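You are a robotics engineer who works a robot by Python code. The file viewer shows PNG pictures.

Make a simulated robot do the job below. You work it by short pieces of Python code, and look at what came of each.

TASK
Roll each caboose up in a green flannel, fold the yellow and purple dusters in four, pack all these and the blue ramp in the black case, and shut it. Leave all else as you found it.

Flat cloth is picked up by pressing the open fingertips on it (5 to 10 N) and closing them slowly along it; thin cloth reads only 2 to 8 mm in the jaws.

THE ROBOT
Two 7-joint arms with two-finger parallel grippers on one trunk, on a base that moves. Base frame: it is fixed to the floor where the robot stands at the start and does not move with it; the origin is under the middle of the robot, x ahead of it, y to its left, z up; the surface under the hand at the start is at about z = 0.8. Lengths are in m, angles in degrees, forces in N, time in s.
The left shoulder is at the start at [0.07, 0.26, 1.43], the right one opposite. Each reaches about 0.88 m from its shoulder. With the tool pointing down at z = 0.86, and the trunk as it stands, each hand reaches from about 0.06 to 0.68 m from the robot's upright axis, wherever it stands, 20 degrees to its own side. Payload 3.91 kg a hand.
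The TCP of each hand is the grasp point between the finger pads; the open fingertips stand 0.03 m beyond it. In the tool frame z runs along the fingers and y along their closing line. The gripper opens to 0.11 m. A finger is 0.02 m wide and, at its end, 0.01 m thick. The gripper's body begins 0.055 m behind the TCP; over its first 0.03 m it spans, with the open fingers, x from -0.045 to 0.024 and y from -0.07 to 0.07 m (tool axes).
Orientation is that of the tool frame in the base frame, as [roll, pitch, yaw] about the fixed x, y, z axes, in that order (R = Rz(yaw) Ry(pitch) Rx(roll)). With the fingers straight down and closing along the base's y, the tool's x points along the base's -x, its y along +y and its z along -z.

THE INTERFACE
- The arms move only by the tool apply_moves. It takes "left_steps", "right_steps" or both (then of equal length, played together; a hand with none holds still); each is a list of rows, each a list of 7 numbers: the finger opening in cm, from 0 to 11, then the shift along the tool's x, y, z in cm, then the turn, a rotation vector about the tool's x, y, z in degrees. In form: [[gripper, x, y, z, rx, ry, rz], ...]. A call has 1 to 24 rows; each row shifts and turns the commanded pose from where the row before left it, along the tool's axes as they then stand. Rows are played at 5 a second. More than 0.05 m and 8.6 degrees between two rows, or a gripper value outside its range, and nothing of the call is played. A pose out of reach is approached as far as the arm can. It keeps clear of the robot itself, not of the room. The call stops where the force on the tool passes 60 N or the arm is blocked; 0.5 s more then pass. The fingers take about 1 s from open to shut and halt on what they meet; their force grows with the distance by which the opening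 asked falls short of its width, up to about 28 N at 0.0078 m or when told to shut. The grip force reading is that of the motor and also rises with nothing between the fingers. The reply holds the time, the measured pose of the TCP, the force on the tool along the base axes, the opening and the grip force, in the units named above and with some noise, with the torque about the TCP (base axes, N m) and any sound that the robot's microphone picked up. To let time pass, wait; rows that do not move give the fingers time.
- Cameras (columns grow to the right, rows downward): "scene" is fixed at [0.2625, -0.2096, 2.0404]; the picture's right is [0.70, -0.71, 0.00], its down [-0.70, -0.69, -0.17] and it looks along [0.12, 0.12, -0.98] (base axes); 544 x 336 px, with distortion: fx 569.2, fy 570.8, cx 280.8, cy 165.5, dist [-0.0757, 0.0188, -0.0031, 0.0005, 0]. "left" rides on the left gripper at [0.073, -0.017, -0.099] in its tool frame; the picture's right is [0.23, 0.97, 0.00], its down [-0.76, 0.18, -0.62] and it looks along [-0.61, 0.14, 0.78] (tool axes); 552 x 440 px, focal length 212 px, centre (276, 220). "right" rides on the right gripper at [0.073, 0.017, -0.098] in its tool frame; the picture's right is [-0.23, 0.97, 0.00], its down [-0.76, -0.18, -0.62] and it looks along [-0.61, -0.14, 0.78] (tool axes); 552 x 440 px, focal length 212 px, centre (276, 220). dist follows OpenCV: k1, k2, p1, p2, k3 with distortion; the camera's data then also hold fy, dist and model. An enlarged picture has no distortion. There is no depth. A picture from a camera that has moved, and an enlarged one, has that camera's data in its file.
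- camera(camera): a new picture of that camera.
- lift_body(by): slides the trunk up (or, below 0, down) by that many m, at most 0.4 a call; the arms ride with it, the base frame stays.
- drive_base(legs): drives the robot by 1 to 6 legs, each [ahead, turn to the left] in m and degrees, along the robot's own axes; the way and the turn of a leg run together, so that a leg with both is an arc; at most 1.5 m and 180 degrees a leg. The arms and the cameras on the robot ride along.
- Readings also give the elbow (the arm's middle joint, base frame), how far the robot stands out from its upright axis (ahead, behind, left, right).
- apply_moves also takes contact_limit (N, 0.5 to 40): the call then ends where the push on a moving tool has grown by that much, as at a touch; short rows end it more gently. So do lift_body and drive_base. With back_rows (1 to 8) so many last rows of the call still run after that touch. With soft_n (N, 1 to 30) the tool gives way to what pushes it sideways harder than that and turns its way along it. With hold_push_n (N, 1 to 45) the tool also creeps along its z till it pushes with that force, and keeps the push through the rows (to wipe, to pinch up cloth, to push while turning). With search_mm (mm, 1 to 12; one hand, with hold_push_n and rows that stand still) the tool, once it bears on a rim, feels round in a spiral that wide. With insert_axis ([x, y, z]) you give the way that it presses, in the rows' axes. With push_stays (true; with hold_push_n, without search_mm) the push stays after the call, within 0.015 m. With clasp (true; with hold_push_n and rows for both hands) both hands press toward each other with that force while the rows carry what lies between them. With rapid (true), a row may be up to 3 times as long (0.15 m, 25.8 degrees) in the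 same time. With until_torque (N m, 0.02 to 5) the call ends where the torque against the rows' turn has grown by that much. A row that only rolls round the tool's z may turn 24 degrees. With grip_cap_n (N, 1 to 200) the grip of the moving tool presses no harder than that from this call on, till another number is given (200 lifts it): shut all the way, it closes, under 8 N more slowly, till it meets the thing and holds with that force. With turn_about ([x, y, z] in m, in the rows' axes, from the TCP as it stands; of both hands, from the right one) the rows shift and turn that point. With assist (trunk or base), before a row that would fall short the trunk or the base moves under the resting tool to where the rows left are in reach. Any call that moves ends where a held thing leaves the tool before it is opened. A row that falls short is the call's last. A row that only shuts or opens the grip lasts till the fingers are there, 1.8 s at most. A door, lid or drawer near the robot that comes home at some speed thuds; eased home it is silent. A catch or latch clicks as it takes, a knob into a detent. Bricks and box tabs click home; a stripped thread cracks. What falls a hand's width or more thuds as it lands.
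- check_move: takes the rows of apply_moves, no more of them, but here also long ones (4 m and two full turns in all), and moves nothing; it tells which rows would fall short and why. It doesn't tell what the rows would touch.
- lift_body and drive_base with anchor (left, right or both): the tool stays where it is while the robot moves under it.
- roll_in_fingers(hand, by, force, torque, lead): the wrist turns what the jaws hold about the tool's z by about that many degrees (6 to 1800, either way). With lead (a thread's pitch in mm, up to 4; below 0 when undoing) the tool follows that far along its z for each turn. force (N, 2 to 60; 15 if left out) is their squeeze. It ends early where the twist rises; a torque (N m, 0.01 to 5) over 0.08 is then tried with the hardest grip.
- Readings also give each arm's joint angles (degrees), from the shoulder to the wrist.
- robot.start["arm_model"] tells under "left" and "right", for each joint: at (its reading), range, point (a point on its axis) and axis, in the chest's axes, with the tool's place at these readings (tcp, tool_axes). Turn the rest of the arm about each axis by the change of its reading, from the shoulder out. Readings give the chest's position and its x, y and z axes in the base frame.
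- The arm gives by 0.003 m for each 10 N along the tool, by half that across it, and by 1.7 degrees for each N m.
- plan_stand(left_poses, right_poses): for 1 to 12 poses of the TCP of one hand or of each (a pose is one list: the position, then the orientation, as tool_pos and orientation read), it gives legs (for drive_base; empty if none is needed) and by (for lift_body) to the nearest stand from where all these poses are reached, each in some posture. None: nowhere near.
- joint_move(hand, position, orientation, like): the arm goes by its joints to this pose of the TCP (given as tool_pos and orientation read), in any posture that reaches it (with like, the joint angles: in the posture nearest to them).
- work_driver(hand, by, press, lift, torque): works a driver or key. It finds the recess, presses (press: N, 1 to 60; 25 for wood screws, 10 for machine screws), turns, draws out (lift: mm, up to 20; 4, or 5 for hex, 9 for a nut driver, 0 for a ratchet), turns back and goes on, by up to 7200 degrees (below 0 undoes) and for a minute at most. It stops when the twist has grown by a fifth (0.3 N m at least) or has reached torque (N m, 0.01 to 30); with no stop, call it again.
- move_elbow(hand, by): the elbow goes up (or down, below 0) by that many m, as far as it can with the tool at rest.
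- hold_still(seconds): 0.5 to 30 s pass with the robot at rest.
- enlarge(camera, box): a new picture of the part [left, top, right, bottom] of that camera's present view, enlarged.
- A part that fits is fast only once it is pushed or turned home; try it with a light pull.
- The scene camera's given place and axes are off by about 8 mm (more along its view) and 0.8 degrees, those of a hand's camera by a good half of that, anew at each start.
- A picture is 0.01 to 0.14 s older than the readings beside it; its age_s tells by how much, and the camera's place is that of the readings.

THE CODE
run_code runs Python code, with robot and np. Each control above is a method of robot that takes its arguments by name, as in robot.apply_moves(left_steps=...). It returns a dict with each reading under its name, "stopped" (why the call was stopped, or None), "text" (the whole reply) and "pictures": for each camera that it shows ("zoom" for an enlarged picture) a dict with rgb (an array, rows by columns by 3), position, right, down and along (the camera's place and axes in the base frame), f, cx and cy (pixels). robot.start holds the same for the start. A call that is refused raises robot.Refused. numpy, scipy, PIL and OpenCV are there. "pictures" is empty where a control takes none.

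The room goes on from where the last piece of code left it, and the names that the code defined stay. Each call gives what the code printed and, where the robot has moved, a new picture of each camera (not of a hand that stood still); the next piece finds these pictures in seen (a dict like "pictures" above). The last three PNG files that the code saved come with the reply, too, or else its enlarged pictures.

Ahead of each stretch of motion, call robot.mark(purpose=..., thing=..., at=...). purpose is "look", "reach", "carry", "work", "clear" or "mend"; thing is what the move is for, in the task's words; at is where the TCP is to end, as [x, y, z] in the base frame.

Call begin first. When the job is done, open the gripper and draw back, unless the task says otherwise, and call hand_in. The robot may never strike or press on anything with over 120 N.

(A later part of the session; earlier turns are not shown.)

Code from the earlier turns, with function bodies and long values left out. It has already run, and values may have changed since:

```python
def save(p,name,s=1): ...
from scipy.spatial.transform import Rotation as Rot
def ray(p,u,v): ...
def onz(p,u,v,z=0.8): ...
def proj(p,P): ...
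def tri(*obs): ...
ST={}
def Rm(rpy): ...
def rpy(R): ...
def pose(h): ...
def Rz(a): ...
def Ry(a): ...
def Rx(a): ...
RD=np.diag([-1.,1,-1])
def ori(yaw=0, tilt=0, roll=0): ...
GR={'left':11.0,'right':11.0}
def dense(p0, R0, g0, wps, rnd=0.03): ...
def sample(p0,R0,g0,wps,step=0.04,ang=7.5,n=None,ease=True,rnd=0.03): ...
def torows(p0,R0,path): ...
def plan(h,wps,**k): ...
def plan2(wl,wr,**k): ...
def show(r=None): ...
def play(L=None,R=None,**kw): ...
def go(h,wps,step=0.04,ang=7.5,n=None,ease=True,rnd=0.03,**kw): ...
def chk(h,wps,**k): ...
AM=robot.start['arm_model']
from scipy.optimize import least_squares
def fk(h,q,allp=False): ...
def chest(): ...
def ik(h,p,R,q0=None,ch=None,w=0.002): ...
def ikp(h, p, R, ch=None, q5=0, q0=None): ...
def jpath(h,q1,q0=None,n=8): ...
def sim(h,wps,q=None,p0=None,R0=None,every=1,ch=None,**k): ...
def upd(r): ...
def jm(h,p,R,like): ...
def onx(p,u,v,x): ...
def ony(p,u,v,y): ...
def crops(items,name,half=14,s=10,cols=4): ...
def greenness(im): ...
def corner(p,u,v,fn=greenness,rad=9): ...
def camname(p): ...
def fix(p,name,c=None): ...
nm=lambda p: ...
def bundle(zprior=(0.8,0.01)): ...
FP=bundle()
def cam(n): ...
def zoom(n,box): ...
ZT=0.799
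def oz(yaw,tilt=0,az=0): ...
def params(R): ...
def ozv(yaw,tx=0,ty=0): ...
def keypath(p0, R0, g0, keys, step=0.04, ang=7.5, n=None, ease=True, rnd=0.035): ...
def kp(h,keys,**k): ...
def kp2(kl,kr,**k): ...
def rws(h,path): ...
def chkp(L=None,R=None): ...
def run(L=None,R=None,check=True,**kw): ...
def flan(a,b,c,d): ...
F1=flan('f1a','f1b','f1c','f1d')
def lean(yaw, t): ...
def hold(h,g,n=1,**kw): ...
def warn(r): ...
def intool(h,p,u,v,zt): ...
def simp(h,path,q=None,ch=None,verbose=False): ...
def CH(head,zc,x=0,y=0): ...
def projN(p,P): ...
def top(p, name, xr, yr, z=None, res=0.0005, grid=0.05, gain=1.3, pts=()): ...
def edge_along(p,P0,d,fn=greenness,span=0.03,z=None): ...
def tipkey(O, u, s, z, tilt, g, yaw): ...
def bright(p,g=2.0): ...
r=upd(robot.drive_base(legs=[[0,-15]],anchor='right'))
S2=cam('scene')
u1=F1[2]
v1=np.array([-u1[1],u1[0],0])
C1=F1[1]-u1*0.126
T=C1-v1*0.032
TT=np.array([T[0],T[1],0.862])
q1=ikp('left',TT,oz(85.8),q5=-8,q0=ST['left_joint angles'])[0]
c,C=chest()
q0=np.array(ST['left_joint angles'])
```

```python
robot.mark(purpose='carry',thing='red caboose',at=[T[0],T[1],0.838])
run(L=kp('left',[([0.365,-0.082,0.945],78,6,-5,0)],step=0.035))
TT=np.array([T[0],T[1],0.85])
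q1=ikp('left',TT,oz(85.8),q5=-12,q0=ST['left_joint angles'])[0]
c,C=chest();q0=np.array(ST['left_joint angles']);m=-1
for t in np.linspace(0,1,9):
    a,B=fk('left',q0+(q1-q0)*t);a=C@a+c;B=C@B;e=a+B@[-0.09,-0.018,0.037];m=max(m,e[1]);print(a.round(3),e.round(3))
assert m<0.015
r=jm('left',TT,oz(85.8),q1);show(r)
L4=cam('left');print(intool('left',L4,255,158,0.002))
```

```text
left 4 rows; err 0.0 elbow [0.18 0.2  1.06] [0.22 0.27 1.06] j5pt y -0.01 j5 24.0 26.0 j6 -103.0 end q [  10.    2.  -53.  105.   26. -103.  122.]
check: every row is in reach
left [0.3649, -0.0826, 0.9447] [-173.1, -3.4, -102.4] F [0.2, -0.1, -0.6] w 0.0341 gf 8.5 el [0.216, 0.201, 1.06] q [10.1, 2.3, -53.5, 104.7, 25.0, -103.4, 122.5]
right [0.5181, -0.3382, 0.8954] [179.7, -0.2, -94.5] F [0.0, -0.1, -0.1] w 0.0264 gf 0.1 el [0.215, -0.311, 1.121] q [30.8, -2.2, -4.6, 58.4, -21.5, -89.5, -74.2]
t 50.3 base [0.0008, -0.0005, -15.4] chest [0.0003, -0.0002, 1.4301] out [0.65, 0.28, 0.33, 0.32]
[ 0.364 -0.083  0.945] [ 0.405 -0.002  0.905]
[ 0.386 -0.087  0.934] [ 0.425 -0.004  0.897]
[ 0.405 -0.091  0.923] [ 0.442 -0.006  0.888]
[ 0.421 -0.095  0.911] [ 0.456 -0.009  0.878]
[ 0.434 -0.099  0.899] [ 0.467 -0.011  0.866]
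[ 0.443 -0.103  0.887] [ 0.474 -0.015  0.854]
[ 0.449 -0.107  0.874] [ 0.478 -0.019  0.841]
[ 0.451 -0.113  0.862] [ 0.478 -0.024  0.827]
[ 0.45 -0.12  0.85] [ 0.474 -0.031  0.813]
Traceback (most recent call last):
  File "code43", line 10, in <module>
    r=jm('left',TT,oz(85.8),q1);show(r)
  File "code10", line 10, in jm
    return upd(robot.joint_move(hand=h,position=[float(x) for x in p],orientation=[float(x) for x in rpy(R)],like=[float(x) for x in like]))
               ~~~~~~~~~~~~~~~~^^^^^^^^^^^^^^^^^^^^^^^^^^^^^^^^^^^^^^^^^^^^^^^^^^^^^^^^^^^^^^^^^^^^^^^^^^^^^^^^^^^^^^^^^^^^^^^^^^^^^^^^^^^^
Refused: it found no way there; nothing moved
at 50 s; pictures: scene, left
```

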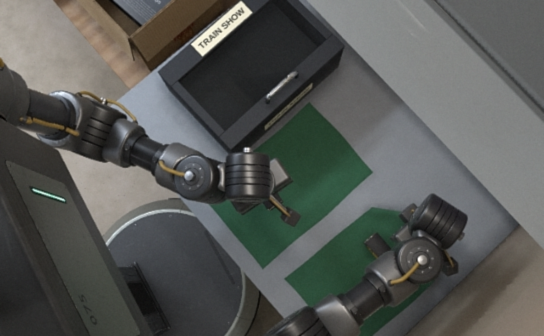

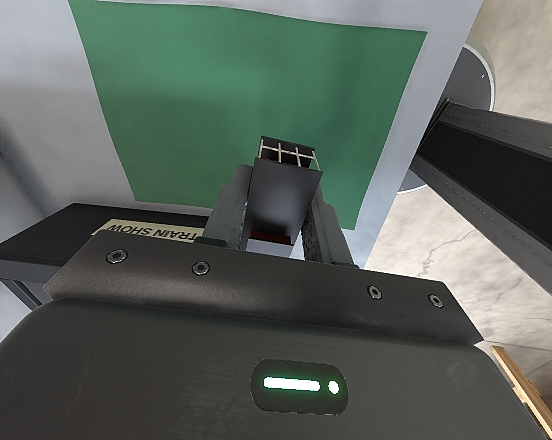

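```python
def equiv(path,dhead=0,dz=0):
    # poses as the robot would meet them after turning by dhead and lifting by dz
    M=Rz(-dhead);return [(M@p-[0,0,dz],M@R,g) for p,R,g in path]
def kpath(keys): return [(np.array(k[0],float),ozv(*k[1:4]),k[4]) for k in keys]
def short(L=None,R=None):
    a={}
    for h,P in(('left',L),('right',R)):
        if P is not None:a[h+'_steps']=rws(h,P)
    return robot.check_move(**a)['text']
lx,ly=lean(85.8,-10)   # wrists lean toward -y
kL=[([T[0],T[1],0.838],85.8,0,0,3),([0.5,-0.06,0.88],85.8,0,0,3),([0.567,-0.02,0.83],85.8,lx,ly,3),([0.47,-0.02,0.90],85.8,10+lx,ly,3),([0.39,-0.02,0.86],85.8,35+lx,ly,3),([0.29,0.0,0.83],85.8,0,0,3),([0.43,-0.02,0.98],85.8,15,0,3),([0.53,-0.03,0.86],85.8,0,0,3)]
kR=[([0.55,-0.19,0.88],85.8,0,0,3),([0.553,-0.19,0.83],85.8,lx,ly,3),([0.456,-0.19,0.90],85.8,10+lx,ly,3),([0.376,-0.19,0.86],85.8,35+lx,ly,3),([0.276,-0.165,0.83],85.8,0,0,3),([0.42,-0.185,0.98],85.8,15,0,3),([0.52,-0.195,0.86],85.8,0,0,3)]
for dh,dz in[(0,-0.05),(0,-0.08),(-5,-0.05),(-5,-0.08)]:
    print(dh,dz);print(' ',short(L=equiv(kpath(kL),dh,dz)));print(' ',short(R=equiv(kpath(kR),dh,dz)))
```

```text
0 -0.05
  left hand would fall short: row 1, 2, 7 (row 1: the arm would meet the robot's body; short by 0.033 m and 3.0 degrees; another posture of the arm reaches the last pose; with assist the robot looks for a place from which the rows are in reach)
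  right hand would fall short: row 6, 7 (row 6: the arm would meet the other arm; short by 0.162 m and 12.0 degrees; another posture of the arm reaches the last pose; with assist the robot looks for a place from which the rows are in reach)
0 -0.08
  left hand would fall short: row 1, 7, 8 (row 1: the arm would meet the robot's body; short by 0.023 m and 3.0 degrees; another posture of the arm reaches the last pose; with assist the robot looks for a place from which the rows are in reach)
  every row is in reach
-5 -0.05
  left hand would fall short: row 7 (row 7: joint 6 at its end (1 is at the shoulder); short by 0.018 m and 1.0 degrees; another posture of the arm reaches the last pose; with assist the robot looks for a place from which the rows are in reach)
  right hand would fall short: row 4, 5, 6 (row 4: the arm would meet the other arm; short by 0.066 m and 19.0 degrees; another posture of the arm reaches the last pose; with assist the robot looks for a place from which the rows are in reach)
-5 -0.08
  left hand would fall short: row 7, 8 (row 7: joint 6 at its end (1 is at the shoulder); short by 0.092 m and 7.0 degrees; another posture of the arm reaches the last pose; with assist the robot looks for a place from which the rows are in reach)
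  right hand would fall short: row 4, 5, 6 (row 4: the arm would meet the other arm; short by 0.051 m and 14.0 degrees; another posture of the arm reaches the last pose; with assist the robot looks for a place from which the rows are in reach)
at 50 s; pictures: scene
```

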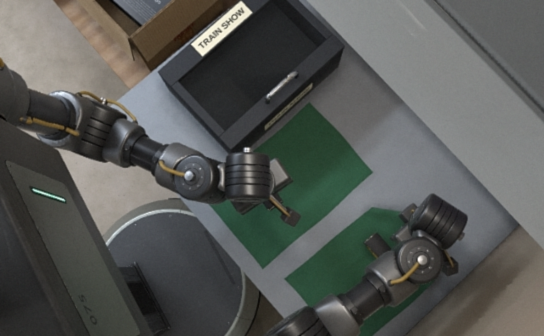

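```python
robot.mark(purpose='carry',thing='red caboose',at=[T[0],T[1],0.838])
r=upd(robot.drive_base(legs=[[0,-5]],anchor='right'));show(r)
r=upd(robot.lift_body(by=-0.045,anchor='right'));show(r)
run(L=kp('left',[([T[0]-0.008,T[1],0.872],85.8,0,0,0),([T[0],T[1],0.847],85.8,0,0,0)],step=0.035))
r=play(L=[[0,0,0,0.5,0,0,0],[0,0,0,0.4,0,0,0],[0,0,0,0.3,0,0,0],[0,0,0,0.3,0,0,0]],contact_limit=2.5);show(r)
L4=cam('left');print(intool('left',L4,255,158,0.002))
```

```text
left [0.3563, -0.1131, 0.9458] [-173.0, -3.6, -107.4] F [0.2, 0.4, -0.4] w 0.0341 gf 7.8 el [0.232, 0.182, 1.06] q [10.0, 2.4, -53.4, 105.0, 25.1, -103.4, 122.3]
right [0.5188, -0.3372, 0.896] [179.4, -0.3, -94.6] F [0.0, 0.0, -0.2] w 0.0264 gf 0.0 el [0.219, -0.315, 1.143] q [35.8, -5.3, -10.4, 49.3, -20.3, -85.6, -73.9]
t 52.1 base [0.0042, -0.0035, -20.2] chest [0.0001, -0.0004, 1.4301] out [0.66, 0.28, 0.33, 0.32]
left [0.3572, -0.113, 0.9014] [-173.0, -3.6, -107.4] F [0.4, -0.1, -0.3] w 0.0341 gf 8.2 el [0.231, 0.182, 1.015] q [10.0, 2.3, -53.0, 105.1, 24.5, -103.5, 122.6]
right [0.5194, -0.337, 0.8967] [179.5, -0.3, -94.6] F [0.1, 0.0, 0.0] w 0.0264 gf 0.1 el [0.216, -0.307, 1.094] q [34.6, -6.6, -6.5, 59.3, -22.6, -95.3, -74.0]
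t 53.3 base [0.0042, -0.0035, -20.2] chest [0.0003, -0.0002, 1.385] out [0.66, 0.28, 0.33, 0.32]
left 5 rows; err 0.0 elbow [0.23 0.11 1.02] [0.25 0.17 1.03] j5pt y -0.08 j5 25.0 26.0 j6 -103.0 end q [ 16.  -8. -35.  79.  25. -97. 116.]
check: every row is in reach
left [0.4488, -0.1194, 0.8468] [-179.9, -0.2, -94.3] F [0.3, 0.4, -0.6] w 0.0341 gf 8.1 el [0.25, 0.113, 1.033] q [15.7, -7.6, -35.0, 79.0, 26.3, -96.7, 115.4]
right [0.5192, -0.3369, 0.8965] [179.5, -0.3, -94.6] F [0.1, -0.1, -0.1] w 0.0264 gf 0.0 el [0.216, -0.307, 1.094] q [34.6, -6.6, -6.6, 59.2, -22.6, -95.2, -74.0]
t 54.8 base [0.0042, -0.0035, -20.2] chest [-0.0, 0.0, 1.3851] out [0.66, 0.28, 0.32, 0.32]
  !! stopped in row 4 (left hand): the force on the tool changed by as much as was asked; the commanded pose now lies on the row's line, as far along as the tool got
STOPPED: stopped in row 4 (left hand): the force on the tool changed by as much as was asked; the commanded pose now lies on the row's line, as far along as the tool got
left [0.4493, -0.1199, 0.8367] [-179.9, -0.1, -94.3] F [-0.1, 0.5, 0.9] w 0.0341 gf 8.6 el [0.246, 0.113, 1.032] q [15.0, -8.0, -32.5, 77.7, 18.5, -94.7, 120.7]
right [0.5194, -0.3371, 0.8963] [179.4, -0.3, -94.6] F [0.1, -0.3, 0.1] w 0.0264 gf 0.0 el [0.216, -0.307, 1.094] q [34.6, -6.6, -6.6, 59.1, -22.5, -95.2, -74.0]
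t 56.5 base [0.0042, -0.0035, -20.2] chest [0.0003, -0.0001, 1.3853] out [0.66, 0.28, 0.32, 0.32]
[ 0.026  -0.0181  0.002 ]
at 57 s; pictures: scene, left
```

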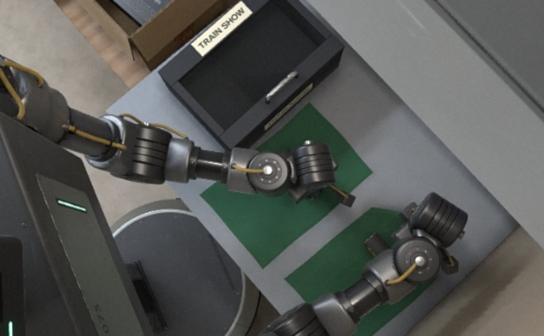

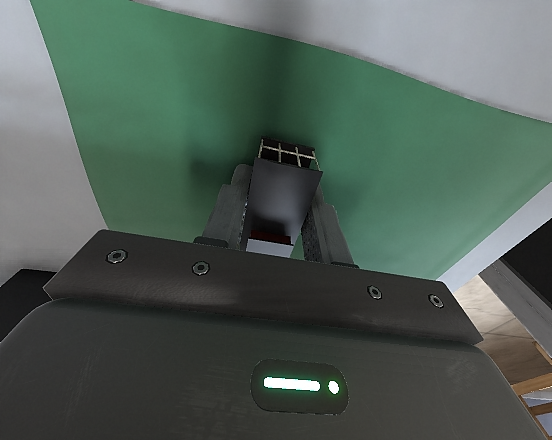

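```python
class Fr:
    def __init__(s,O,u): s.O=np.array([O[0],O[1],0.]);s.u=np.array([u[0],u[1],0.])/np.hypot(u[0],u[1]);s.v=np.array([-s.u[1],s.u[0],0]);s.az=np.degrees(np.arctan2(s.u[1],s.u[0]))
    def P(s,a,w,z=0): return s.O+a*s.u+w*s.v+[0,0,z]
    def loc(s,P): d=np.array(P)-s.O;return np.array([d@s.u,d@s.v,d[2]])
    def key(s,a,w,z,tu=0,tv=0,g=0,dyaw=90):
        # fingertip at (a,w,z); fingers tilted tu toward u and tv toward v; dyaw=90 closes along u, 0 along v
        R=Rz(s.az)@Ry(-tu)@Rx(tv)@Rz(dyaw)@RD
        y,tx,ty=params(R);y+=360*round((s.az+dyaw-y)/360)
        return (s.P(a,w,z)-0.03*R[:,2],y,tx,ty,g)
def tip(h): p,R=pose(h);return p+0.03*R[:,2]
p,_=pose('left');A=Fr(p+v1*0.032,u1);print(A.O,[A.loc(FP[n]).round(4) for n in('f1a','f1b','f1c','f1d')])
for w in(0.084,-0.084):print(A.loc(edge_along(S2,A.P(0.128,w,ZT),u1)))
sE=0.1275
kl=[(p+[0,0,0.05],85.8,0,0,5),A.key(0.08,0.06,0.855,0,7,3),A.key(sE-0.018,0.083,0.814,0,9,2.6)]
kr=[A.key(0.10,-0.19,0.862,0,0,2.6),A.key(sE-0.018,-0.10,0.835,0,0,2.6),A.key(sE-0.018,-0.086,0.814,0,0,2.6)]
robot.mark(purpose='reach',thing='green flannel, far corners',at=list(kl[-1][0]))
GR['left']=5
PL,PR=kp2(kl,kr,step=0.03,rnd=0.02)
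ok=chkp(PL,PR);simp('left',PL);simp('right',PR)
if ok:
    hold('left',5,1)
    run(PL,PR)
    L5=cam('left');R10=cam('right')
```

```text
[ 0.4516 -0.088   0.    ] [array([-0.191 ,  0.1053,  0.7983]), array([0.1258, 0.1054, 0.7983]), array([ 0.1271, -0.1049,  0.7983]), array([-0.1891, -0.1048,  0.7983])]
[0.127 0.084 0.8  ]
[ 0.127 -0.084  0.8  ]
check: every row is in reach
left 9 rows; err 0.0 elbow [0.25 0.12 1.03] [0.32 0.15 1.05] j5pt y -0.08 j5 14.0 19.0 j6 -106.0 end q [ 24.  -1. -23.  69.  14. -97. 113.]
right 9 rows; err 0.0 elbow [ 0.22 -0.3   1.1 ] [ 0.27 -0.23  1.15] j5pt y -0.34 j5 -22.0 -10.0 j6 -95.0 end q [ 44. -19. -23.  27. -10. -74. -68.]
left 9 rows; err 0.0 elbow [0.25 0.11 1.03] [0.32 0.15 1.05] j5pt y -0.08 j5 14.0 19.0 j6 -106.0 end q [ 24.  -1. -23.  68.  14. -97. 113.]
right 9 rows; err 0.0 elbow [ 0.22 -0.3   1.1 ] [ 0.27 -0.23  1.15] j5pt y -0.34 j5 -22.0 -10.0 j6 -95.0 end q [ 44. -19. -23.  27. -10. -74. -68.]
check: every row is in reach
left [0.5662, -0.0181, 0.8441] [179.9, 9.2, -94.0] F [0.5, 0.3, 0.1] w 0.0259 gf 0.0 el [0.321, 0.141, 1.053] q [24.5, -0.7, -24.1, 68.3, 16.3, -97.2, 112.0]
right [0.555, -0.1816, 0.8436] [180.0, 0.0, -94.3] F [-0.3, 0.0, -0.4] w 0.0264 gf 0.0 el [0.293, -0.242, 1.179] q [50.0, -18.6, -27.8, 16.2, -25.6, -65.9, -50.8]
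t 60.5 base [0.0042, -0.0035, -20.2] chest [0.0005, 0.0002, 1.3857] out [0.64, 0.28, 0.32, 0.33]
at 60 s; pictures: scene, right, left
```

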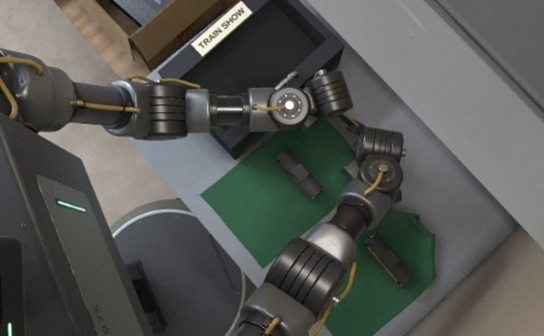

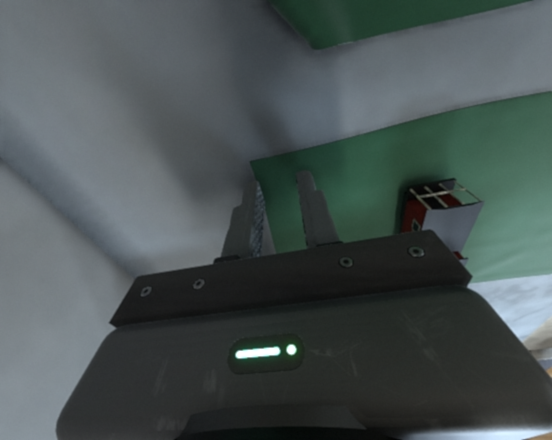

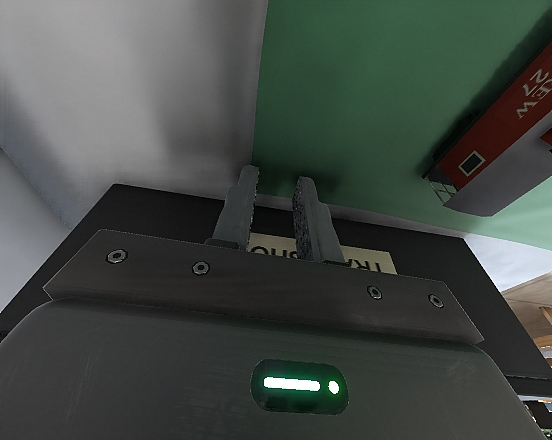

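```python
print(A.loc(tip('left')),A.loc(tip('right')),A.loc(onz(R10,*corner(R10,250,161),ZT)))
def pinch(hands,g,sign=1,force=7,pre=3):
    n=int(round(g/0.43));rows=[[g,0,0,0,0,0,0]]*pre+[[max(0,g-g/n*i),0,sign*(g-0.5)/2/(n-1) if i<n else 0,0,0,0,0] for i in range(1,n+1)]+[[0,0,0,0,0,0,0]]
    r=play(L=rows if 'left' in hands else None,R=rows if 'right' in hands else None,hold_push_n=force,grip_cap_n=200);show(r);return r
robot.mark(purpose='work',thing='green flannel: pinch the far corners',at=list(A.key(sE-0.028,0.083,0.8015,0,9)[0]))
r=upd(robot.lift_body(by=-0.010));show(r)
pinch(('left','right'),2.6)
save(bright(zoom('right',[180,90,400,270])),'a.png',1.5);save(bright(zoom('left',[180,90,400,270]),1.6),'b.png',1.5)
print(A.loc(tip('left')),A.loc(tip('right')))
```

```text
[0.1091 0.0829 0.8145] [ 0.1099 -0.0858  0.8136] [ 0.1294 -0.1036  0.799 ]
left [0.5665, -0.018, 0.8343] [179.9, 9.2, -93.9] F [0.2, 0.5, 0.8] w 0.0259 gf 0.1 el [0.321, 0.142, 1.043] q [24.4, -0.6, -23.3, 68.5, 13.5, -97.2, 114.1]
right [0.5546, -0.1818, 0.8344] [180.0, 0.0, -94.3] F [-0.2, -0.4, -0.1] w 0.0264 gf 0.1 el [0.293, -0.243, 1.169] q [50.1, -18.4, -28.2, 16.5, -26.7, -65.9, -49.6]
t 61.4 base [0.0042, -0.0035, -20.2] chest [-0.0001, -0.0, 1.3753] out [0.64, 0.28, 0.32, 0.33]
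left [0.5557, -0.017, 0.8323] [-179.9, 9.0, -94.1] F [-1.0, 0.3, 7.1] w 0.0019 gf 28.1 el [0.313, 0.146, 1.038] q [22.9, -0.3, -24.2, 70.5, 14.2, -97.6, 114.1]
right [0.5452, -0.1805, 0.8311] [180.0, 0.1, -94.2] F [0.0, 0.0, 5.5] w 0.0024 gf 7.9 el [0.285, -0.25, 1.156] q [48.0, -16.8, -30.0, 21.2, -31.9, -67.1, -44.1]
t 68.4 base [0.0042, -0.0035, -20.2] chest [-0.0015, 0.0003, 1.3753] out [0.64, 0.28, 0.32, 0.33]
[0.0986 0.0831 0.8027] [ 0.1001 -0.0854  0.8011]
at 68 s; pictures: scene, right, left, a.png, b.png
```

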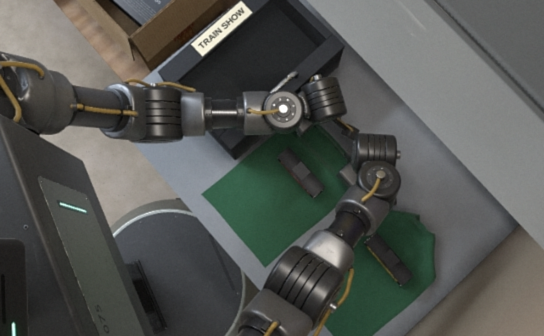

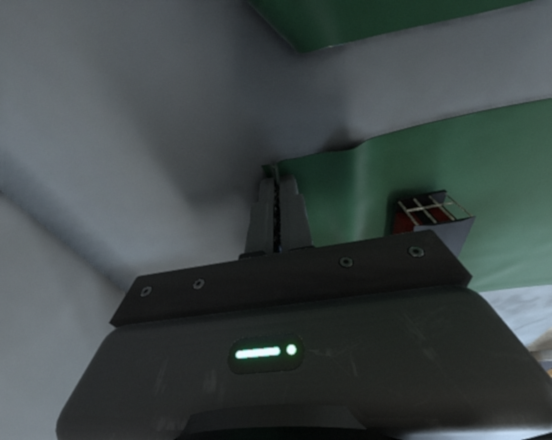

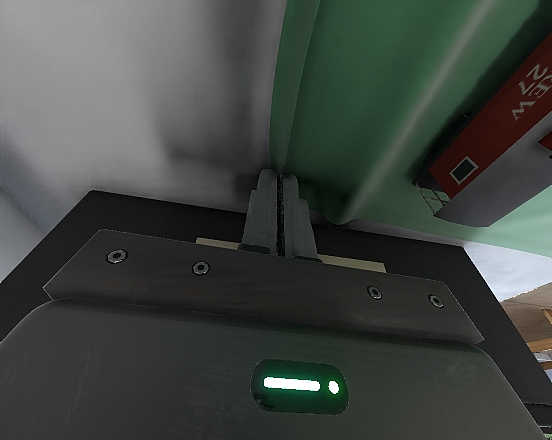

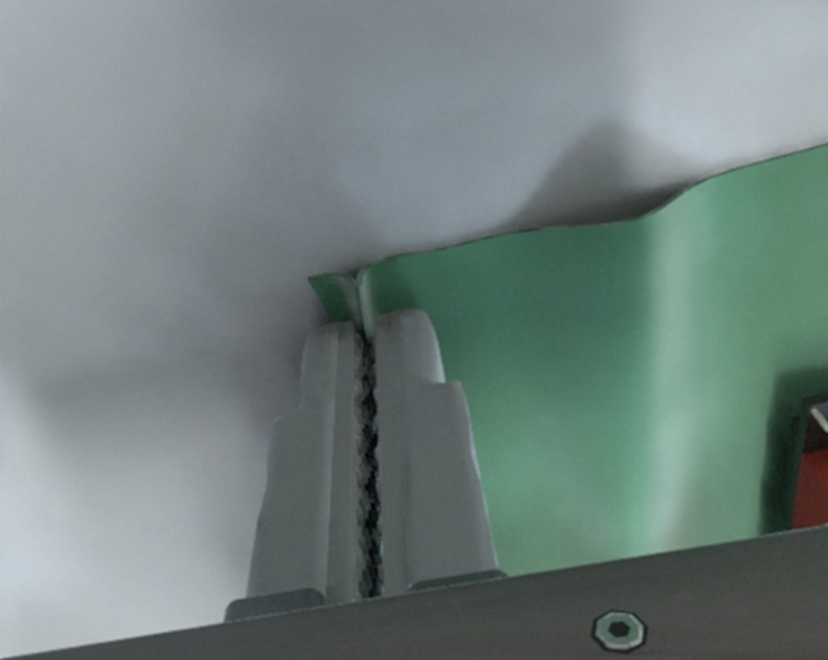

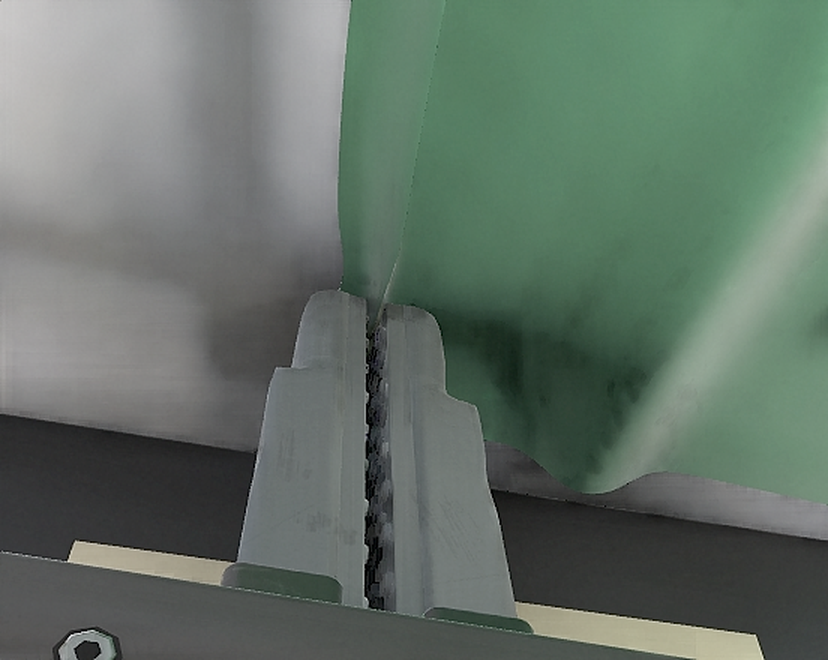

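```python
arc=[(0.093,0.818,0,0),(0.083,0.842,0,0),(0.062,0.864,3,0),(0.035,0.877,9,0.001),(0.005,0.876,20,0.002),(-0.016,0.862,31,0.003),(-0.028,0.842,40,0.005)]
kl=[A.key(s,0.083-d,z,t,9,0) for s,z,t,d in arc];kr=[A.key(s,-0.0855+d,z,t,0,0) for s,z,t,d in arc]
PL,PR=kp2(kl,kr,step=0.018,ang=6,rnd=0.008)
robot.mark(purpose='work',thing='green flannel: lay the end over the red caboose',at=list(kl[-1][0]))
run(PL,PR)
save(bright(zoom('right',[130,40,450,290])),'a.png',1.5);save(bright(zoom('left',[130,0,450,250]),1.6),'b.png',1.5)
save(bright(zoom('scene',[220,110,380,240]),1.6),'c.png',2)
```

```text
left 13 rows; err 0.0 elbow [0.29 0.15 1.02] [0.44 0.28 1.13] j5pt y -0.01 j5 10.0 63.0 j6 -110.0 end q [  52.   11. -134.  103.   63. -108.  172.]
right 13 rows; err 0.0 elbow [ 0.11 -0.44  1.03] [ 0.28 -0.23  1.15] j5pt y -0.24 j5 -61.0 1.0 j6 -98.0 end q [  46.   17. -107.  101.    1.  -73.    3.]
elbow too near the wall
check: every row is in reach
Traceback (most recent call last):
  File "code48", line 6, in <module>
    run(PL,PR)
    ~~~^^^^^^^
  File "code17", line 61, in run
    if not ok:raise RuntimeError('not moved')
              ^^^^^^^^^^^^^^^^^^^^^^^^^^^^^^^
RuntimeError: not moved
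at 68 s; pictures: scene
```

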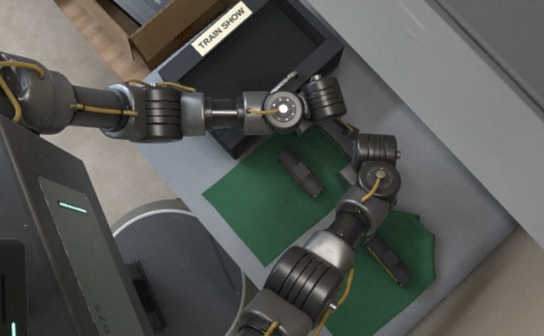

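```python
for tl,tvl,tr,tvr in[(0,5,0,0),(8,3,15,4),(12,2,22,6)]:
    kl=[A.key(s,0.083-d,z,t/40*tl,9+(tvl-9)*min(1,t/9),0) for s,z,t,d in arc];kr=[A.key(s,-0.0855+d,z,t/40*tr,t/40*tvr,0) for s,z,t,d in arc]
    PL,PR=kp2(kl,kr,step=0.018,ang=6,rnd=0.008)
    print(tl,tr);simp('left',PL);simp('right',PR);chkp(PL,PR)
```

```text
0 0
left 12 rows; err 0.0 elbow [0.24 0.15 1.01] [0.31 0.21 1.04] j5pt y -0.01 j5 14.0 17.0 j6 -115.0 end q [   8.    5.  -34.  102.   17. -110.  123.]
right 12 rows; err 0.0 elbow [ 0.14 -0.26  1.04] [ 0.28 -0.19  1.15] j5pt y -0.24 j5 -64.0 -36.0 j6 -110.0 end q [  17.  -18.   -8.   77.  -64. -106.  -29.]
check: every row is in reach
8 15
left 12 rows; err 0.0 elbow [0.24 0.15 1.01] [0.31 0.24 1.04] j5pt y -0.01 j5 14.0 16.0 j6 -112.0 end q [   7.   10.  -40.  106.   16. -104.  130.]
right 12 rows; err 0.0 elbow [ 0.1  -0.26  1.02] [ 0.28 -0.21  1.15] j5pt y -0.25 j5 -66.0 -37.0 j6 -104.0 end q [ 13.  -6. -22.  90. -63. -88. -21.]
check: every row is in reach
12 22
left 12 rows; err 0.0 elbow [0.24 0.15 1.01] [0.31 0.26 1.04] j5pt y -0.01 j5 14.0 17.0 j6 -111.0 end q [   7.   13.  -44.  108.   16. -100.  135.]
right 12 rows; err 0.0 elbow [ 0.08 -0.32  1.01] [ 0.28 -0.21  1.14] j5pt y -0.25 j5 -66.0 -37.0 j6 -101.0 end q [ 14.   4. -36.  96. -50. -78. -19.]
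check: every row is in reach
at 68 s; pictures: scene
```

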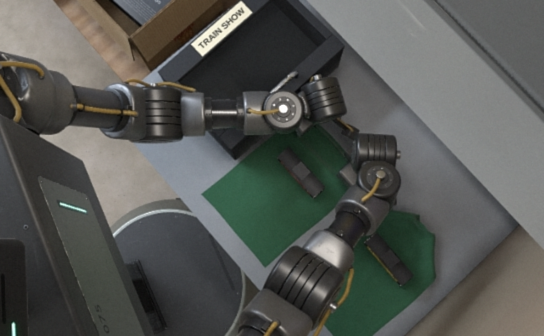

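```python
tl,tvl,tr,tvr=8,3,15,4
kl=[A.key(s,0.083-d,z,t/40*tl,9+(tvl-9)*min(1,t/9),0) for s,z,t,d in arc];kr=[A.key(s,-0.0855+d,z,t/40*tr,t/40*tvr,0) for s,z,t,d in arc]
PL,PR=kp2(kl,kr,step=0.018,ang=6,rnd=0.008)
robot.mark(purpose='work',thing='green flannel: lay the end over the red caboose',at=list(kl[-1][0]))
run(PL,PR)
save(bright(zoom('right',[130,40,450,290])),'a.png',1.5);save(bright(zoom('left',[130,0,450,250]),1.6),'b.png',1.5)
save(bright(zoom('scene',[220,110,380,240]),1.6),'c.png',2)
```

```text
left 12 rows; err 0.0 elbow [0.24 0.15 1.01] [0.31 0.24 1.04] j5pt y -0.01 j5 14.0 16.0 j6 -112.0 end q [   7.   10.  -40.  106.   16. -104.  130.]
right 12 rows; err 0.0 elbow [ 0.1  -0.26  1.02] [ 0.28 -0.21  1.15] j5pt y -0.25 j5 -66.0 -37.0 j6 -104.0 end q [ 13.  -6. -22.  90. -63. -88. -21.]
check: every row is in reach
left [0.4254, -0.0083, 0.8686] [-172.4, 2.9, -93.6] F [0.1, 0.3, 0.3] w 0.0019 gf 28.4 el [0.235, 0.239, 1.005] q [6.7, 9.9, -39.8, 105.8, 17.4, -103.4, 129.1]
right [0.4084, -0.1678, 0.8683] [-165.2, 3.7, -93.3] F [0.0, 0.0, -0.1] w 0.0024 gf 8.0 el [0.261, -0.406, 1.168] q [56.9, 9.3, -94.3, 89.7, -65.5, -43.1, 53.4]
t 72.1 base [0.0042, -0.0035, -20.2] chest [0.0002, 0.0002, 1.3762] out [0.5, 0.28, 0.38, 0.35]
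at 72 s; pictures: scene, right, left, a.png, b.png, c.png
```

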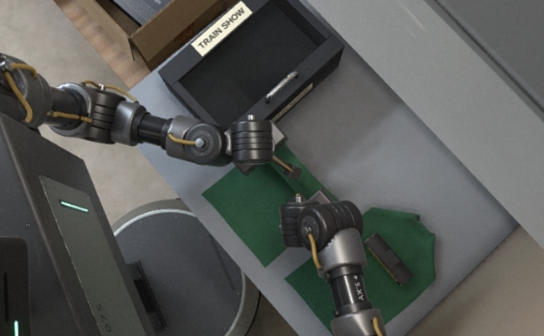

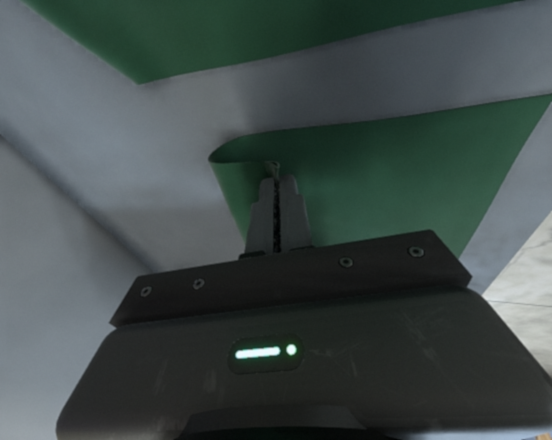

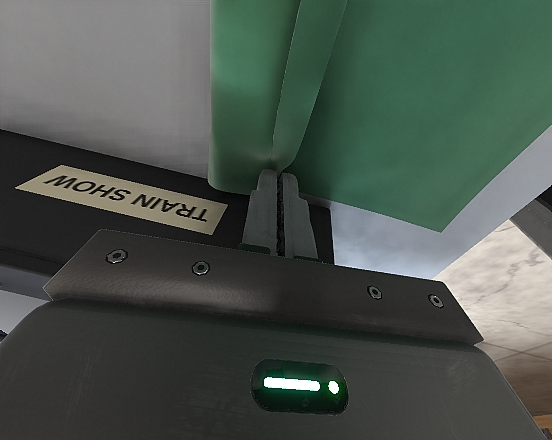

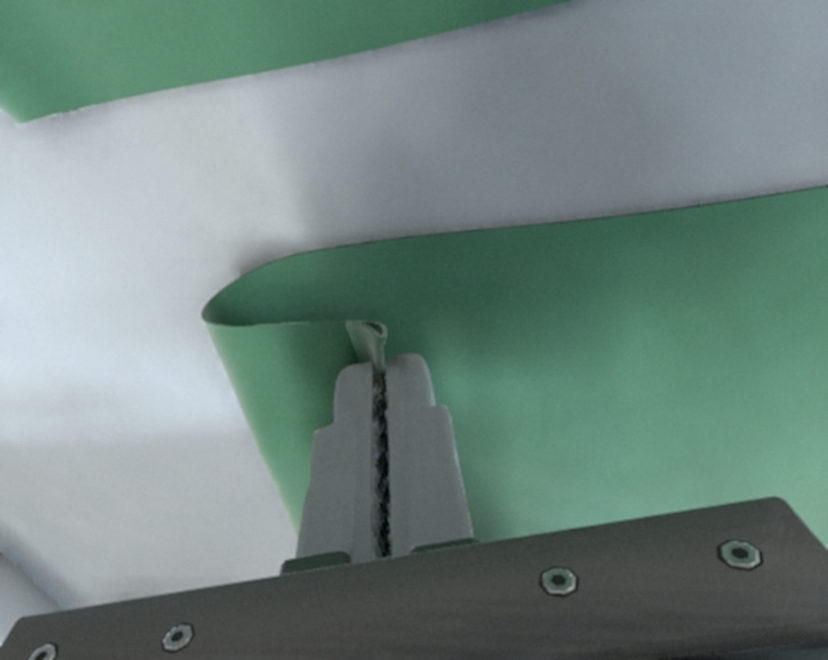

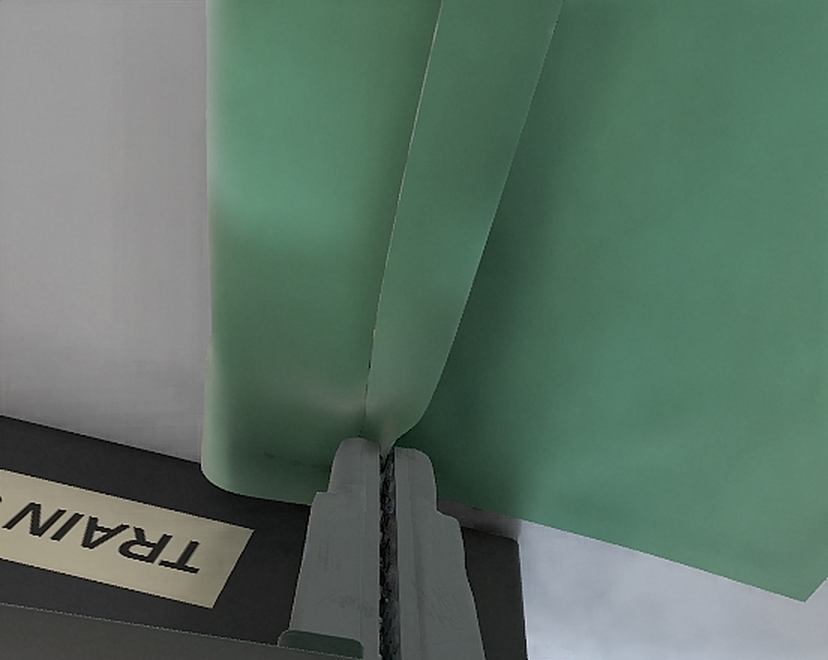

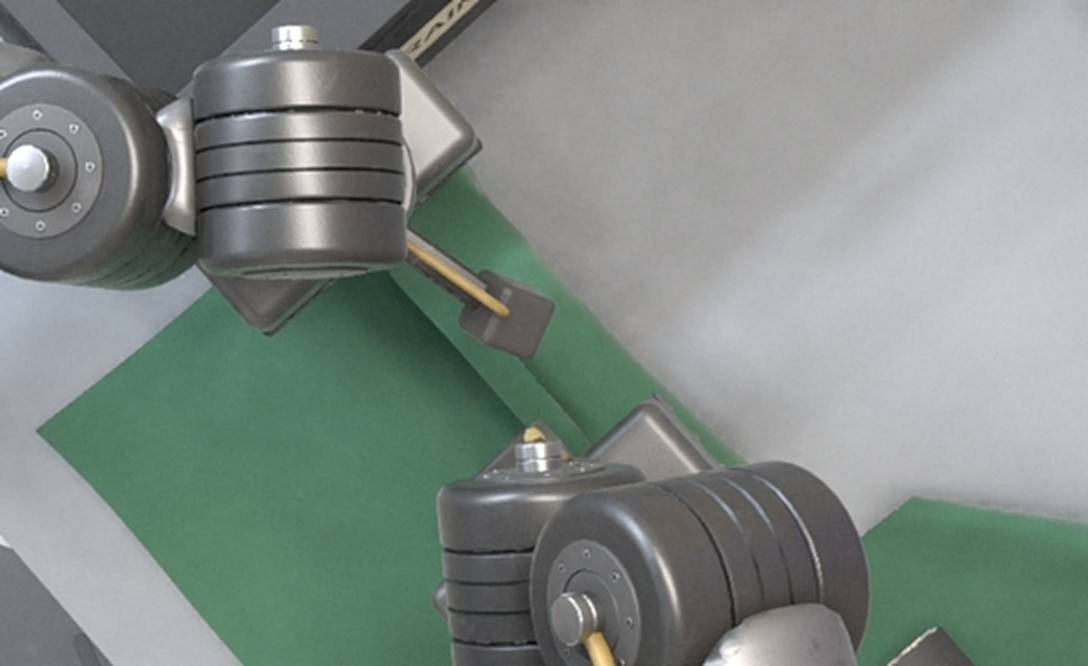

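```python
def jac(h,q):
    p0,R0=fk(h,q);J=np.zeros((6,7))
    for i in range(7):
        d=np.array(q,float);d[i]+=0.01;p,R=fk(h,d);J[:3,i]=(p-p0)/np.radians(0.01);J[3:,i]=Rot.from_matrix(R@R0.T).as_rotvec()/np.radians(0.01)
    return J
def selfmotion(h,sign,n=30,step=10):
    q=np.array(ST[h+'_joint angles'],float);P,R=pose(h);prev=None;rg=np.array(AM[h]['range'])
    for i in range(n):
        v=np.linalg.svd(jac(h,q))[2][-1]
        v=v*np.sign(v@prev) if prev is not None else v*np.sign(v[2])*sign
        prev=v;q,e,ea,pts=ik(h,P,R,q+v*step)
        if i%2==0:print(q.round(),'el',pts[3].round(3),round(e,4))
        if np.any(q<rg[:,0]+.5) or np.any(q>rg[:,1]-.5):break
selfmotion('right',1)
Z=zoom('scene',[220,110,380,240]);print(A.loc(onz(Z,300,165,0.825)),A.loc(onz(Z,235,183,0.845)),A.loc(onz(Z,280,203,0.848)))
```

```text
[ 53.  10. -88.  89. -69. -47.  50.] el [ 0.247 -0.404  1.149] 0.0
[ 45.   9. -74.  88. -75. -54.  42.] el [ 0.219 -0.393  1.113] 0.0
[ 37.   7. -60.  86. -81. -62.  35.] el [ 0.193 -0.372  1.082] 0.0
[ 31.   5. -50.  86. -84. -68.  28.] el [ 0.173 -0.35   1.063] 0.0
[ 0.0177 -0.0235  0.825 ] [-0.0356 -0.0015  0.845 ] [-0.019  -0.0383  0.848 ]
at 72 s; pictures: 187_zoom.png
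```

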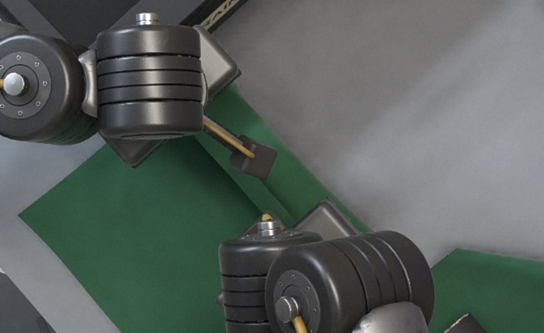

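```python
def ik(h,p,R,q0=None,ch=None,w=0.002):
    c,C=ch if ch is not None else chest()
    pl=C.T@(np.array(p)-c);Rl=C.T@R
    q0=np.array(ST[h+'_joint angles'] if q0 is None else q0,float);rg=np.array(AM[h]['range'])
    def f(q):
        a,B=fk(h,q);return np.r_[(a-pl)*100,Rot.from_matrix(Rl.T@B).as_rotvec()*30,(q-q0)*w,0.05*max(0,-(7+0.23*max(q[0],0))-q[1])]
    s=least_squares(f,np.clip(q0,rg[:,0]+.01,rg[:,1]-.01),bounds=(rg[:,0],rg[:,1]))
    a,B,pts=fk(h,s.x,True)
    return s.x,np.linalg.norm(a-pl),np.degrees(np.linalg.norm(Rot.from_matrix(Rl.T@B).as_rotvec())),(C@pts.T).T+c
kl=[A.key(-0.028,0.078,0.832,8,6,0)];kr=[A.key(-0.028,-0.0805,0.830,15,4,0)]
PL,PR=kp2(kl,kr,step=0.008)
WALLY=-0.41
run(PL,PR)
robot.mark(purpose='clear',thing='green flannel',at=list(A.key(-0.045,0.078,0.865,8,4,2.6)[0]))
hold('both',2.6,1)
kl=[A.key(-0.045,0.078,0.865,10,2,2.6)];kr=[A.key(-0.04,-0.075,0.868,15,4,2.6)]
PL,PR=kp2(kl,kr,step=0.02);simp('left',PL);simp('right',PR,verbose=True);chkp(PL,PR)
save(bright(zoom('right',[130,40,450,290])),'a.png',1.5);save(bright(zoom('left',[130,0,450,250]),1.6),'b.png',1.5)
```

```text
left 2 rows; err 0.0 elbow [0.24 0.24 1.01] [0.25 0.24 1.01] j5pt y 0.03 j5 17.0 17.0 j6 -104.0 end q [   9.   11.  -44.  103.   17. -104.  133.]
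right 2 rows; err 0.0 elbow [ 0.26 -0.41  1.16] [ 0.26 -0.41  1.17] j5pt y -0.22 j5 -64.0 -63.0 j6 -43.0 end q [ 56.   9. -95.  88. -63. -43.  51.]
check: every row is in reach
left [0.4251, -0.0114, 0.862] [-171.8, 6.3, -93.6] F [0.6, -0.3, 1.1] w 0.0019 gf 28.4 el [0.25, 0.239, 1.009] q [9.3, 10.9, -44.3, 103.3, 16.6, -104.3, 133.5]
right [0.4104, -0.1674, 0.8591] [-164.9, 4.1, -93.3] F [-0.1, 0.3, 1.2] w 0.0024 gf 7.8 el [0.258, -0.406, 1.163] q [56.1, 9.5, -94.8, 88.2, -62.5, -43.2, 50.7]
t 73.0 base [0.0042, -0.0035, -20.2] chest [0.0001, 0.0002, 1.3762] out [0.5, 0.28, 0.38, 0.35]
left 4 rows; err 0.0 elbow [0.24 0.24 1.01] [0.25 0.26 1.01] j5pt y 0.03 j5 17.0 17.0 j6 -106.0 end q [   7.   13.  -45.  113.   17. -106.  135.]
1 [ 0.408 -0.167  0.866] [ 56.  10. -94.  90. -64. -43.  53.] 0.0 el [ 0.26 -0.41  1.17] j5pt [ 0.38 -0.21  1.11]
2 [ 0.404 -0.164  0.878] [ 57.   9. -94.  92. -68. -44.  56.] 0.0 el [ 0.26 -0.41  1.17] j5pt [ 0.38 -0.21  1.12]
3 [ 0.4   -0.162  0.891] [ 58.   9. -93.  95. -71. -44.  60.] 0.0 el [ 0.27 -0.41  1.18] j5pt [ 0.38 -0.2   1.14]
4 [ 0.398 -0.161  0.897] [ 59.   9. -93.  96. -73. -44.  62.] 0.0 el [ 0.27 -0.41  1.18] j5pt [ 0.38 -0.2   1.14]
right 4 rows; err 0.0 elbow [ 0.26 -0.41  1.17] [ 0.27 -0.41  1.18] j5pt y -0.21 j5 -73.0 -64.0 j6 -44.0 end q [ 59.   9. -93.  96. -73. -44.  62.]
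check: every row is in reach
at 74 s; pictures: scene, right, left, a.png, b.png
```

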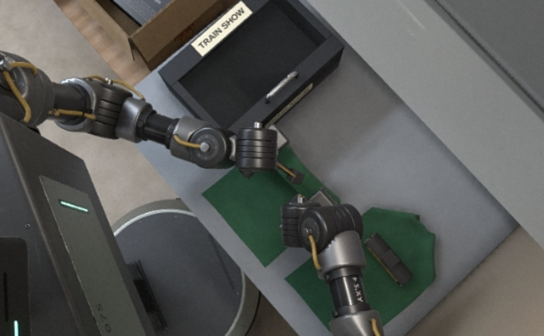

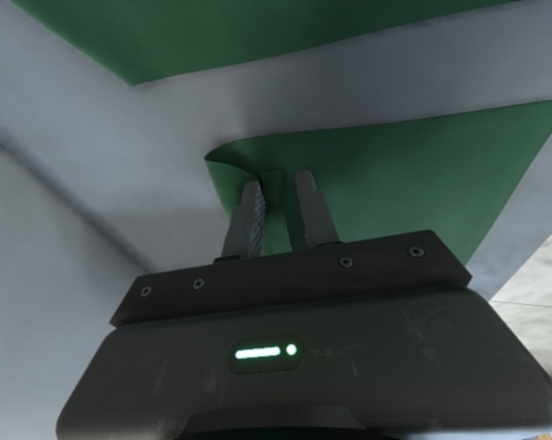

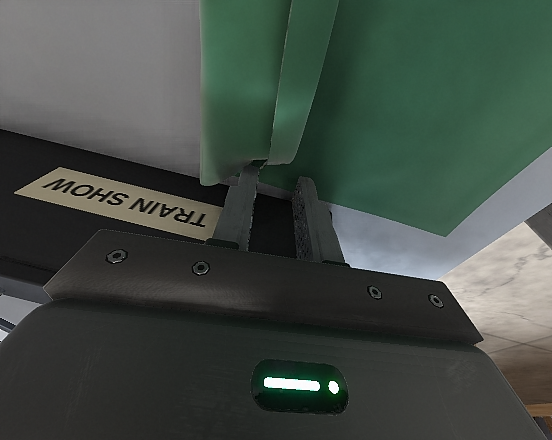

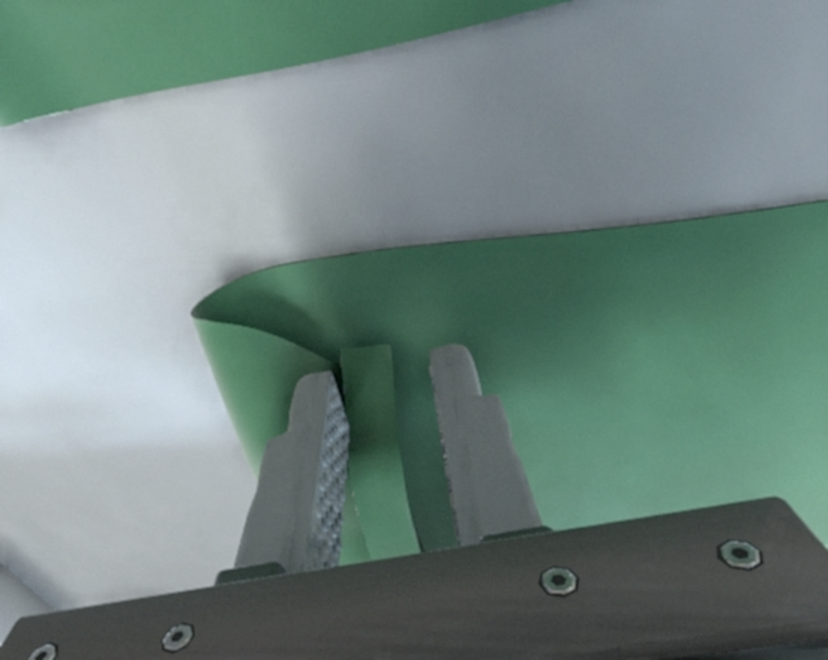

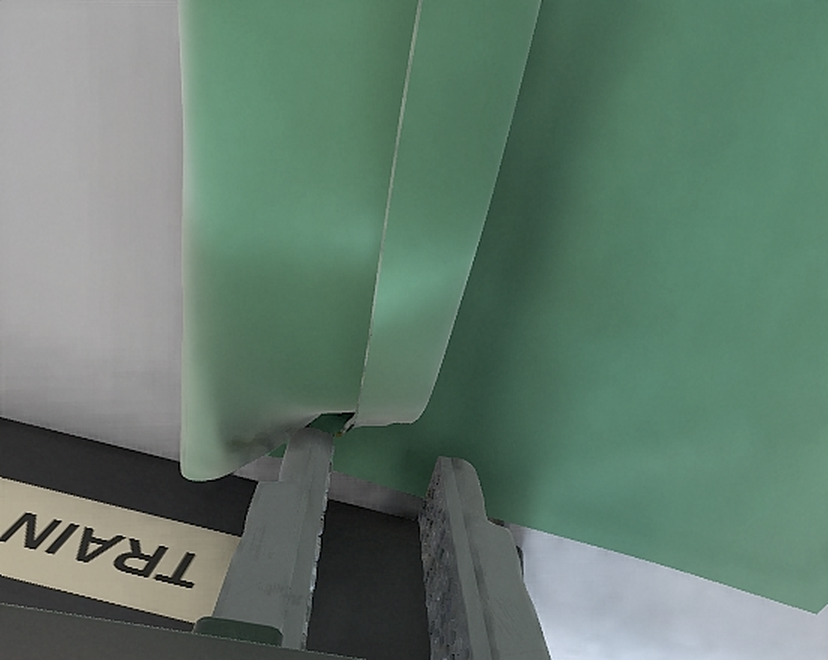

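```python
def jtips(h,q1,q0=None,n=10,F=None):
    c,C=chest();q0=np.array(ST[h+'_joint angles'] if q0 is None else q0);out=[]
    for t in np.linspace(0,1,n+1):
        a,B,pts=fk(h,q0+(q1-q0)*t,True);a=C@a+c;B=C@B;T_=a+0.03*B[:,2]
        print(round(t,2),'tip',(F.loc(T_) if F else T_).round(3),'z',B[:,2].round(2),'cam',(a+B@[0.073,0,-0.1]).round(2),'el',(C@pts[3]+c).round(2))
S3=cam('scene')
for w in(0.084,-0.084):print(A.loc(edge_along(S3,A.P(-0.19,w,ZT),u1)))
sN=-0.190
kN=A.key(sN+0.018,-0.086,0.822,0,0,2.6);print(kN)
qN,e,ea,pts=ikp('right',kN[0],ozv(*kN[1:4]),q5=5);print(qN.round(),e,pts[3])
pa=kp('right',[A.key(-0.055,-0.078,0.833,15,4,2.6),A.key(-0.07,-0.07,0.86,15,4,2.6)],step=0.025);qa,_,_=simp('right',pa,verbose=True)
jtips('right',qN,qa,F=A)
kl=[A.key(-0.06,0.078,0.834,8,6,2.6),A.key(-0.12,0.085,0.835,3,2,2.6),A.key(sN+0.018,0.087,0.822,0,0,2.6)]
pl_=kp('left',kl,step=0.025);simp('left',pl_,verbose=True);chkp(L=pl_)
```

```text
[-0.185  0.084  0.8  ]
[-0.1835 -0.084   0.8   ]
(array([ 0.2738, -0.1612,  0.852 ]), np.float64(85.80115029566889), np.float64(0.0), np.float64(0.0), 2.6)
[  -2.    3.  -42.  107.    5. -104.  -68.] 4.677426939781593e-13 [-0.0131 -0.2723  0.9969]
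1 [ 0.4   -0.166  0.86 ] [ 56.  10. -95.  90. -64. -44.  53.] 0.0 el [ 0.26 -0.41  1.16] j5pt [ 0.38 -0.21  1.11]
2 [ 0.383 -0.162  0.866] [ 55.  10. -95.  94. -67. -46.  57.] 0.0 el [ 0.25 -0.41  1.16] j5pt [ 0.36 -0.21  1.11]
3 [ 0.373 -0.157  0.882] [ 56.  10. -95.  98. -72. -47.  64.] 0.0 el [ 0.26 -0.41  1.16] j5pt [ 0.36 -0.2   1.13]
4 [ 0.369 -0.154  0.889] [ 57.   9. -95. 100. -74. -47.  67.] 0.0 el [ 0.26 -0.41  1.17] j5pt [ 0.35 -0.19  1.13]
right 4 rows; err 0.0 elbow [ 0.25 -0.41  1.16] [ 0.26 -0.41  1.17] j5pt y -0.21 j5 -74.0 -64.0 j6 -47.0 end q [ 57.   9. -95. 100. -74. -47.  67.]
0.0 tip [-0.07 -0.07  0.86] z [ 0.26  0.05 -0.96] cam [ 0.34 -0.23  0.98] el [ 0.26 -0.41  1.17]
0.1 tip [-0.065 -0.017  0.867] z [ 0.34  0.17 -0.92] cam [ 0.34 -0.19  0.98] el [ 0.24 -0.39  1.14]
0.2 tip [-0.057  0.021  0.879] z [ 0.42  0.24 -0.88] cam [ 0.35 -0.16  0.98] el [ 0.22 -0.38  1.11]
0.3 tip [-0.048  0.041  0.892] z [ 0.49  0.25 -0.84] cam [ 0.35 -0.15  0.98] el [ 0.2  -0.37  1.09]
0.4 tip [-0.039  0.045  0.901] z [ 0.53  0.23 -0.81] cam [ 0.35 -0.14  0.99] el [ 0.17 -0.36  1.06]
0.5 tip [-0.035  0.036  0.903] z [ 0.55  0.17 -0.82] cam [ 0.35 -0.14  1.  ] el [ 0.15 -0.34  1.05]
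0.6 tip [-0.039  0.015  0.896] z [ 0.52  0.1  -0.85] cam [ 0.35 -0.16  1.  ] el [ 0.12 -0.33  1.03]
0.7 tip [-0.054 -0.011  0.882] z [ 0.45  0.03 -0.89] cam [ 0.34 -0.17  0.99] el [ 0.09 -0.32  1.02]
0.8 tip [-0.081 -0.039  0.863] z [ 0.33 -0.01 -0.94] cam [ 0.32 -0.19  0.98] el [ 0.05 -0.3   1.01]
0.9 tip [-0.121 -0.065  0.842] z [ 0.18 -0.03 -0.98] cam [ 0.3  -0.21  0.97] el [ 0.02 -0.29  1.  ]
1.0 tip [-0.172 -0.086  0.822] z [-0.  0. -1.] cam [ 0.27 -0.23  0.95] el [-0.01 -0.27  1.  ]
1 [ 0.412 -0.01   0.862] [   9.   12.  -46.  105.   17. -105.  135.] 0.0 el [0.25 0.24 1.01] j5pt [0.34 0.03 1.03]
2 [ 0.389 -0.007  0.864] [   7.   13.  -48.  108.   17. -106.  137.] 0.0 el [0.24 0.25 1.01] j5pt [0.32 0.04 1.03]
3 [ 0.366 -0.002  0.864] [   4.   13.  -48.  111.   18. -106.  137.] 0.0 el [0.22 0.26 1.  ] j5pt [0.3  0.05 1.03]
4 [0.343 0.003 0.864] [   1.   13.  -47.  114.   18. -106.  136.] 0.0 el [0.2  0.27 1.  ] j5pt [0.28 0.05 1.03]
5 [0.32  0.007 0.86 ] [  -2.   13.  -48.  116.   19. -105.  136.] 0.0 el [0.19 0.28 1.  ] j5pt [0.27 0.06 1.03]
6 [0.297 0.01  0.855] [  -5.   14.  -48.  117.   20. -104.  137.] 0.0 el [0.17 0.29 1.  ] j5pt [0.25 0.07 1.03]
7 [0.286 0.011 0.852] [  -6.   14.  -49.  117.   20. -103.  137.] 0.0 el [0.16 0.29 1.  ] j5pt [0.24 0.07 1.02]
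left 7 rows; err 0.0 elbow [0.16 0.24 1.  ] [0.25 0.29 1.01] j5pt y 0.03 j5 17.0 20.0 j6 -106.0 end q [  -6.   14.  -49.  117.   20. -103.  137.]
check: every row is in reach
at 74 s; pictures: scene
```

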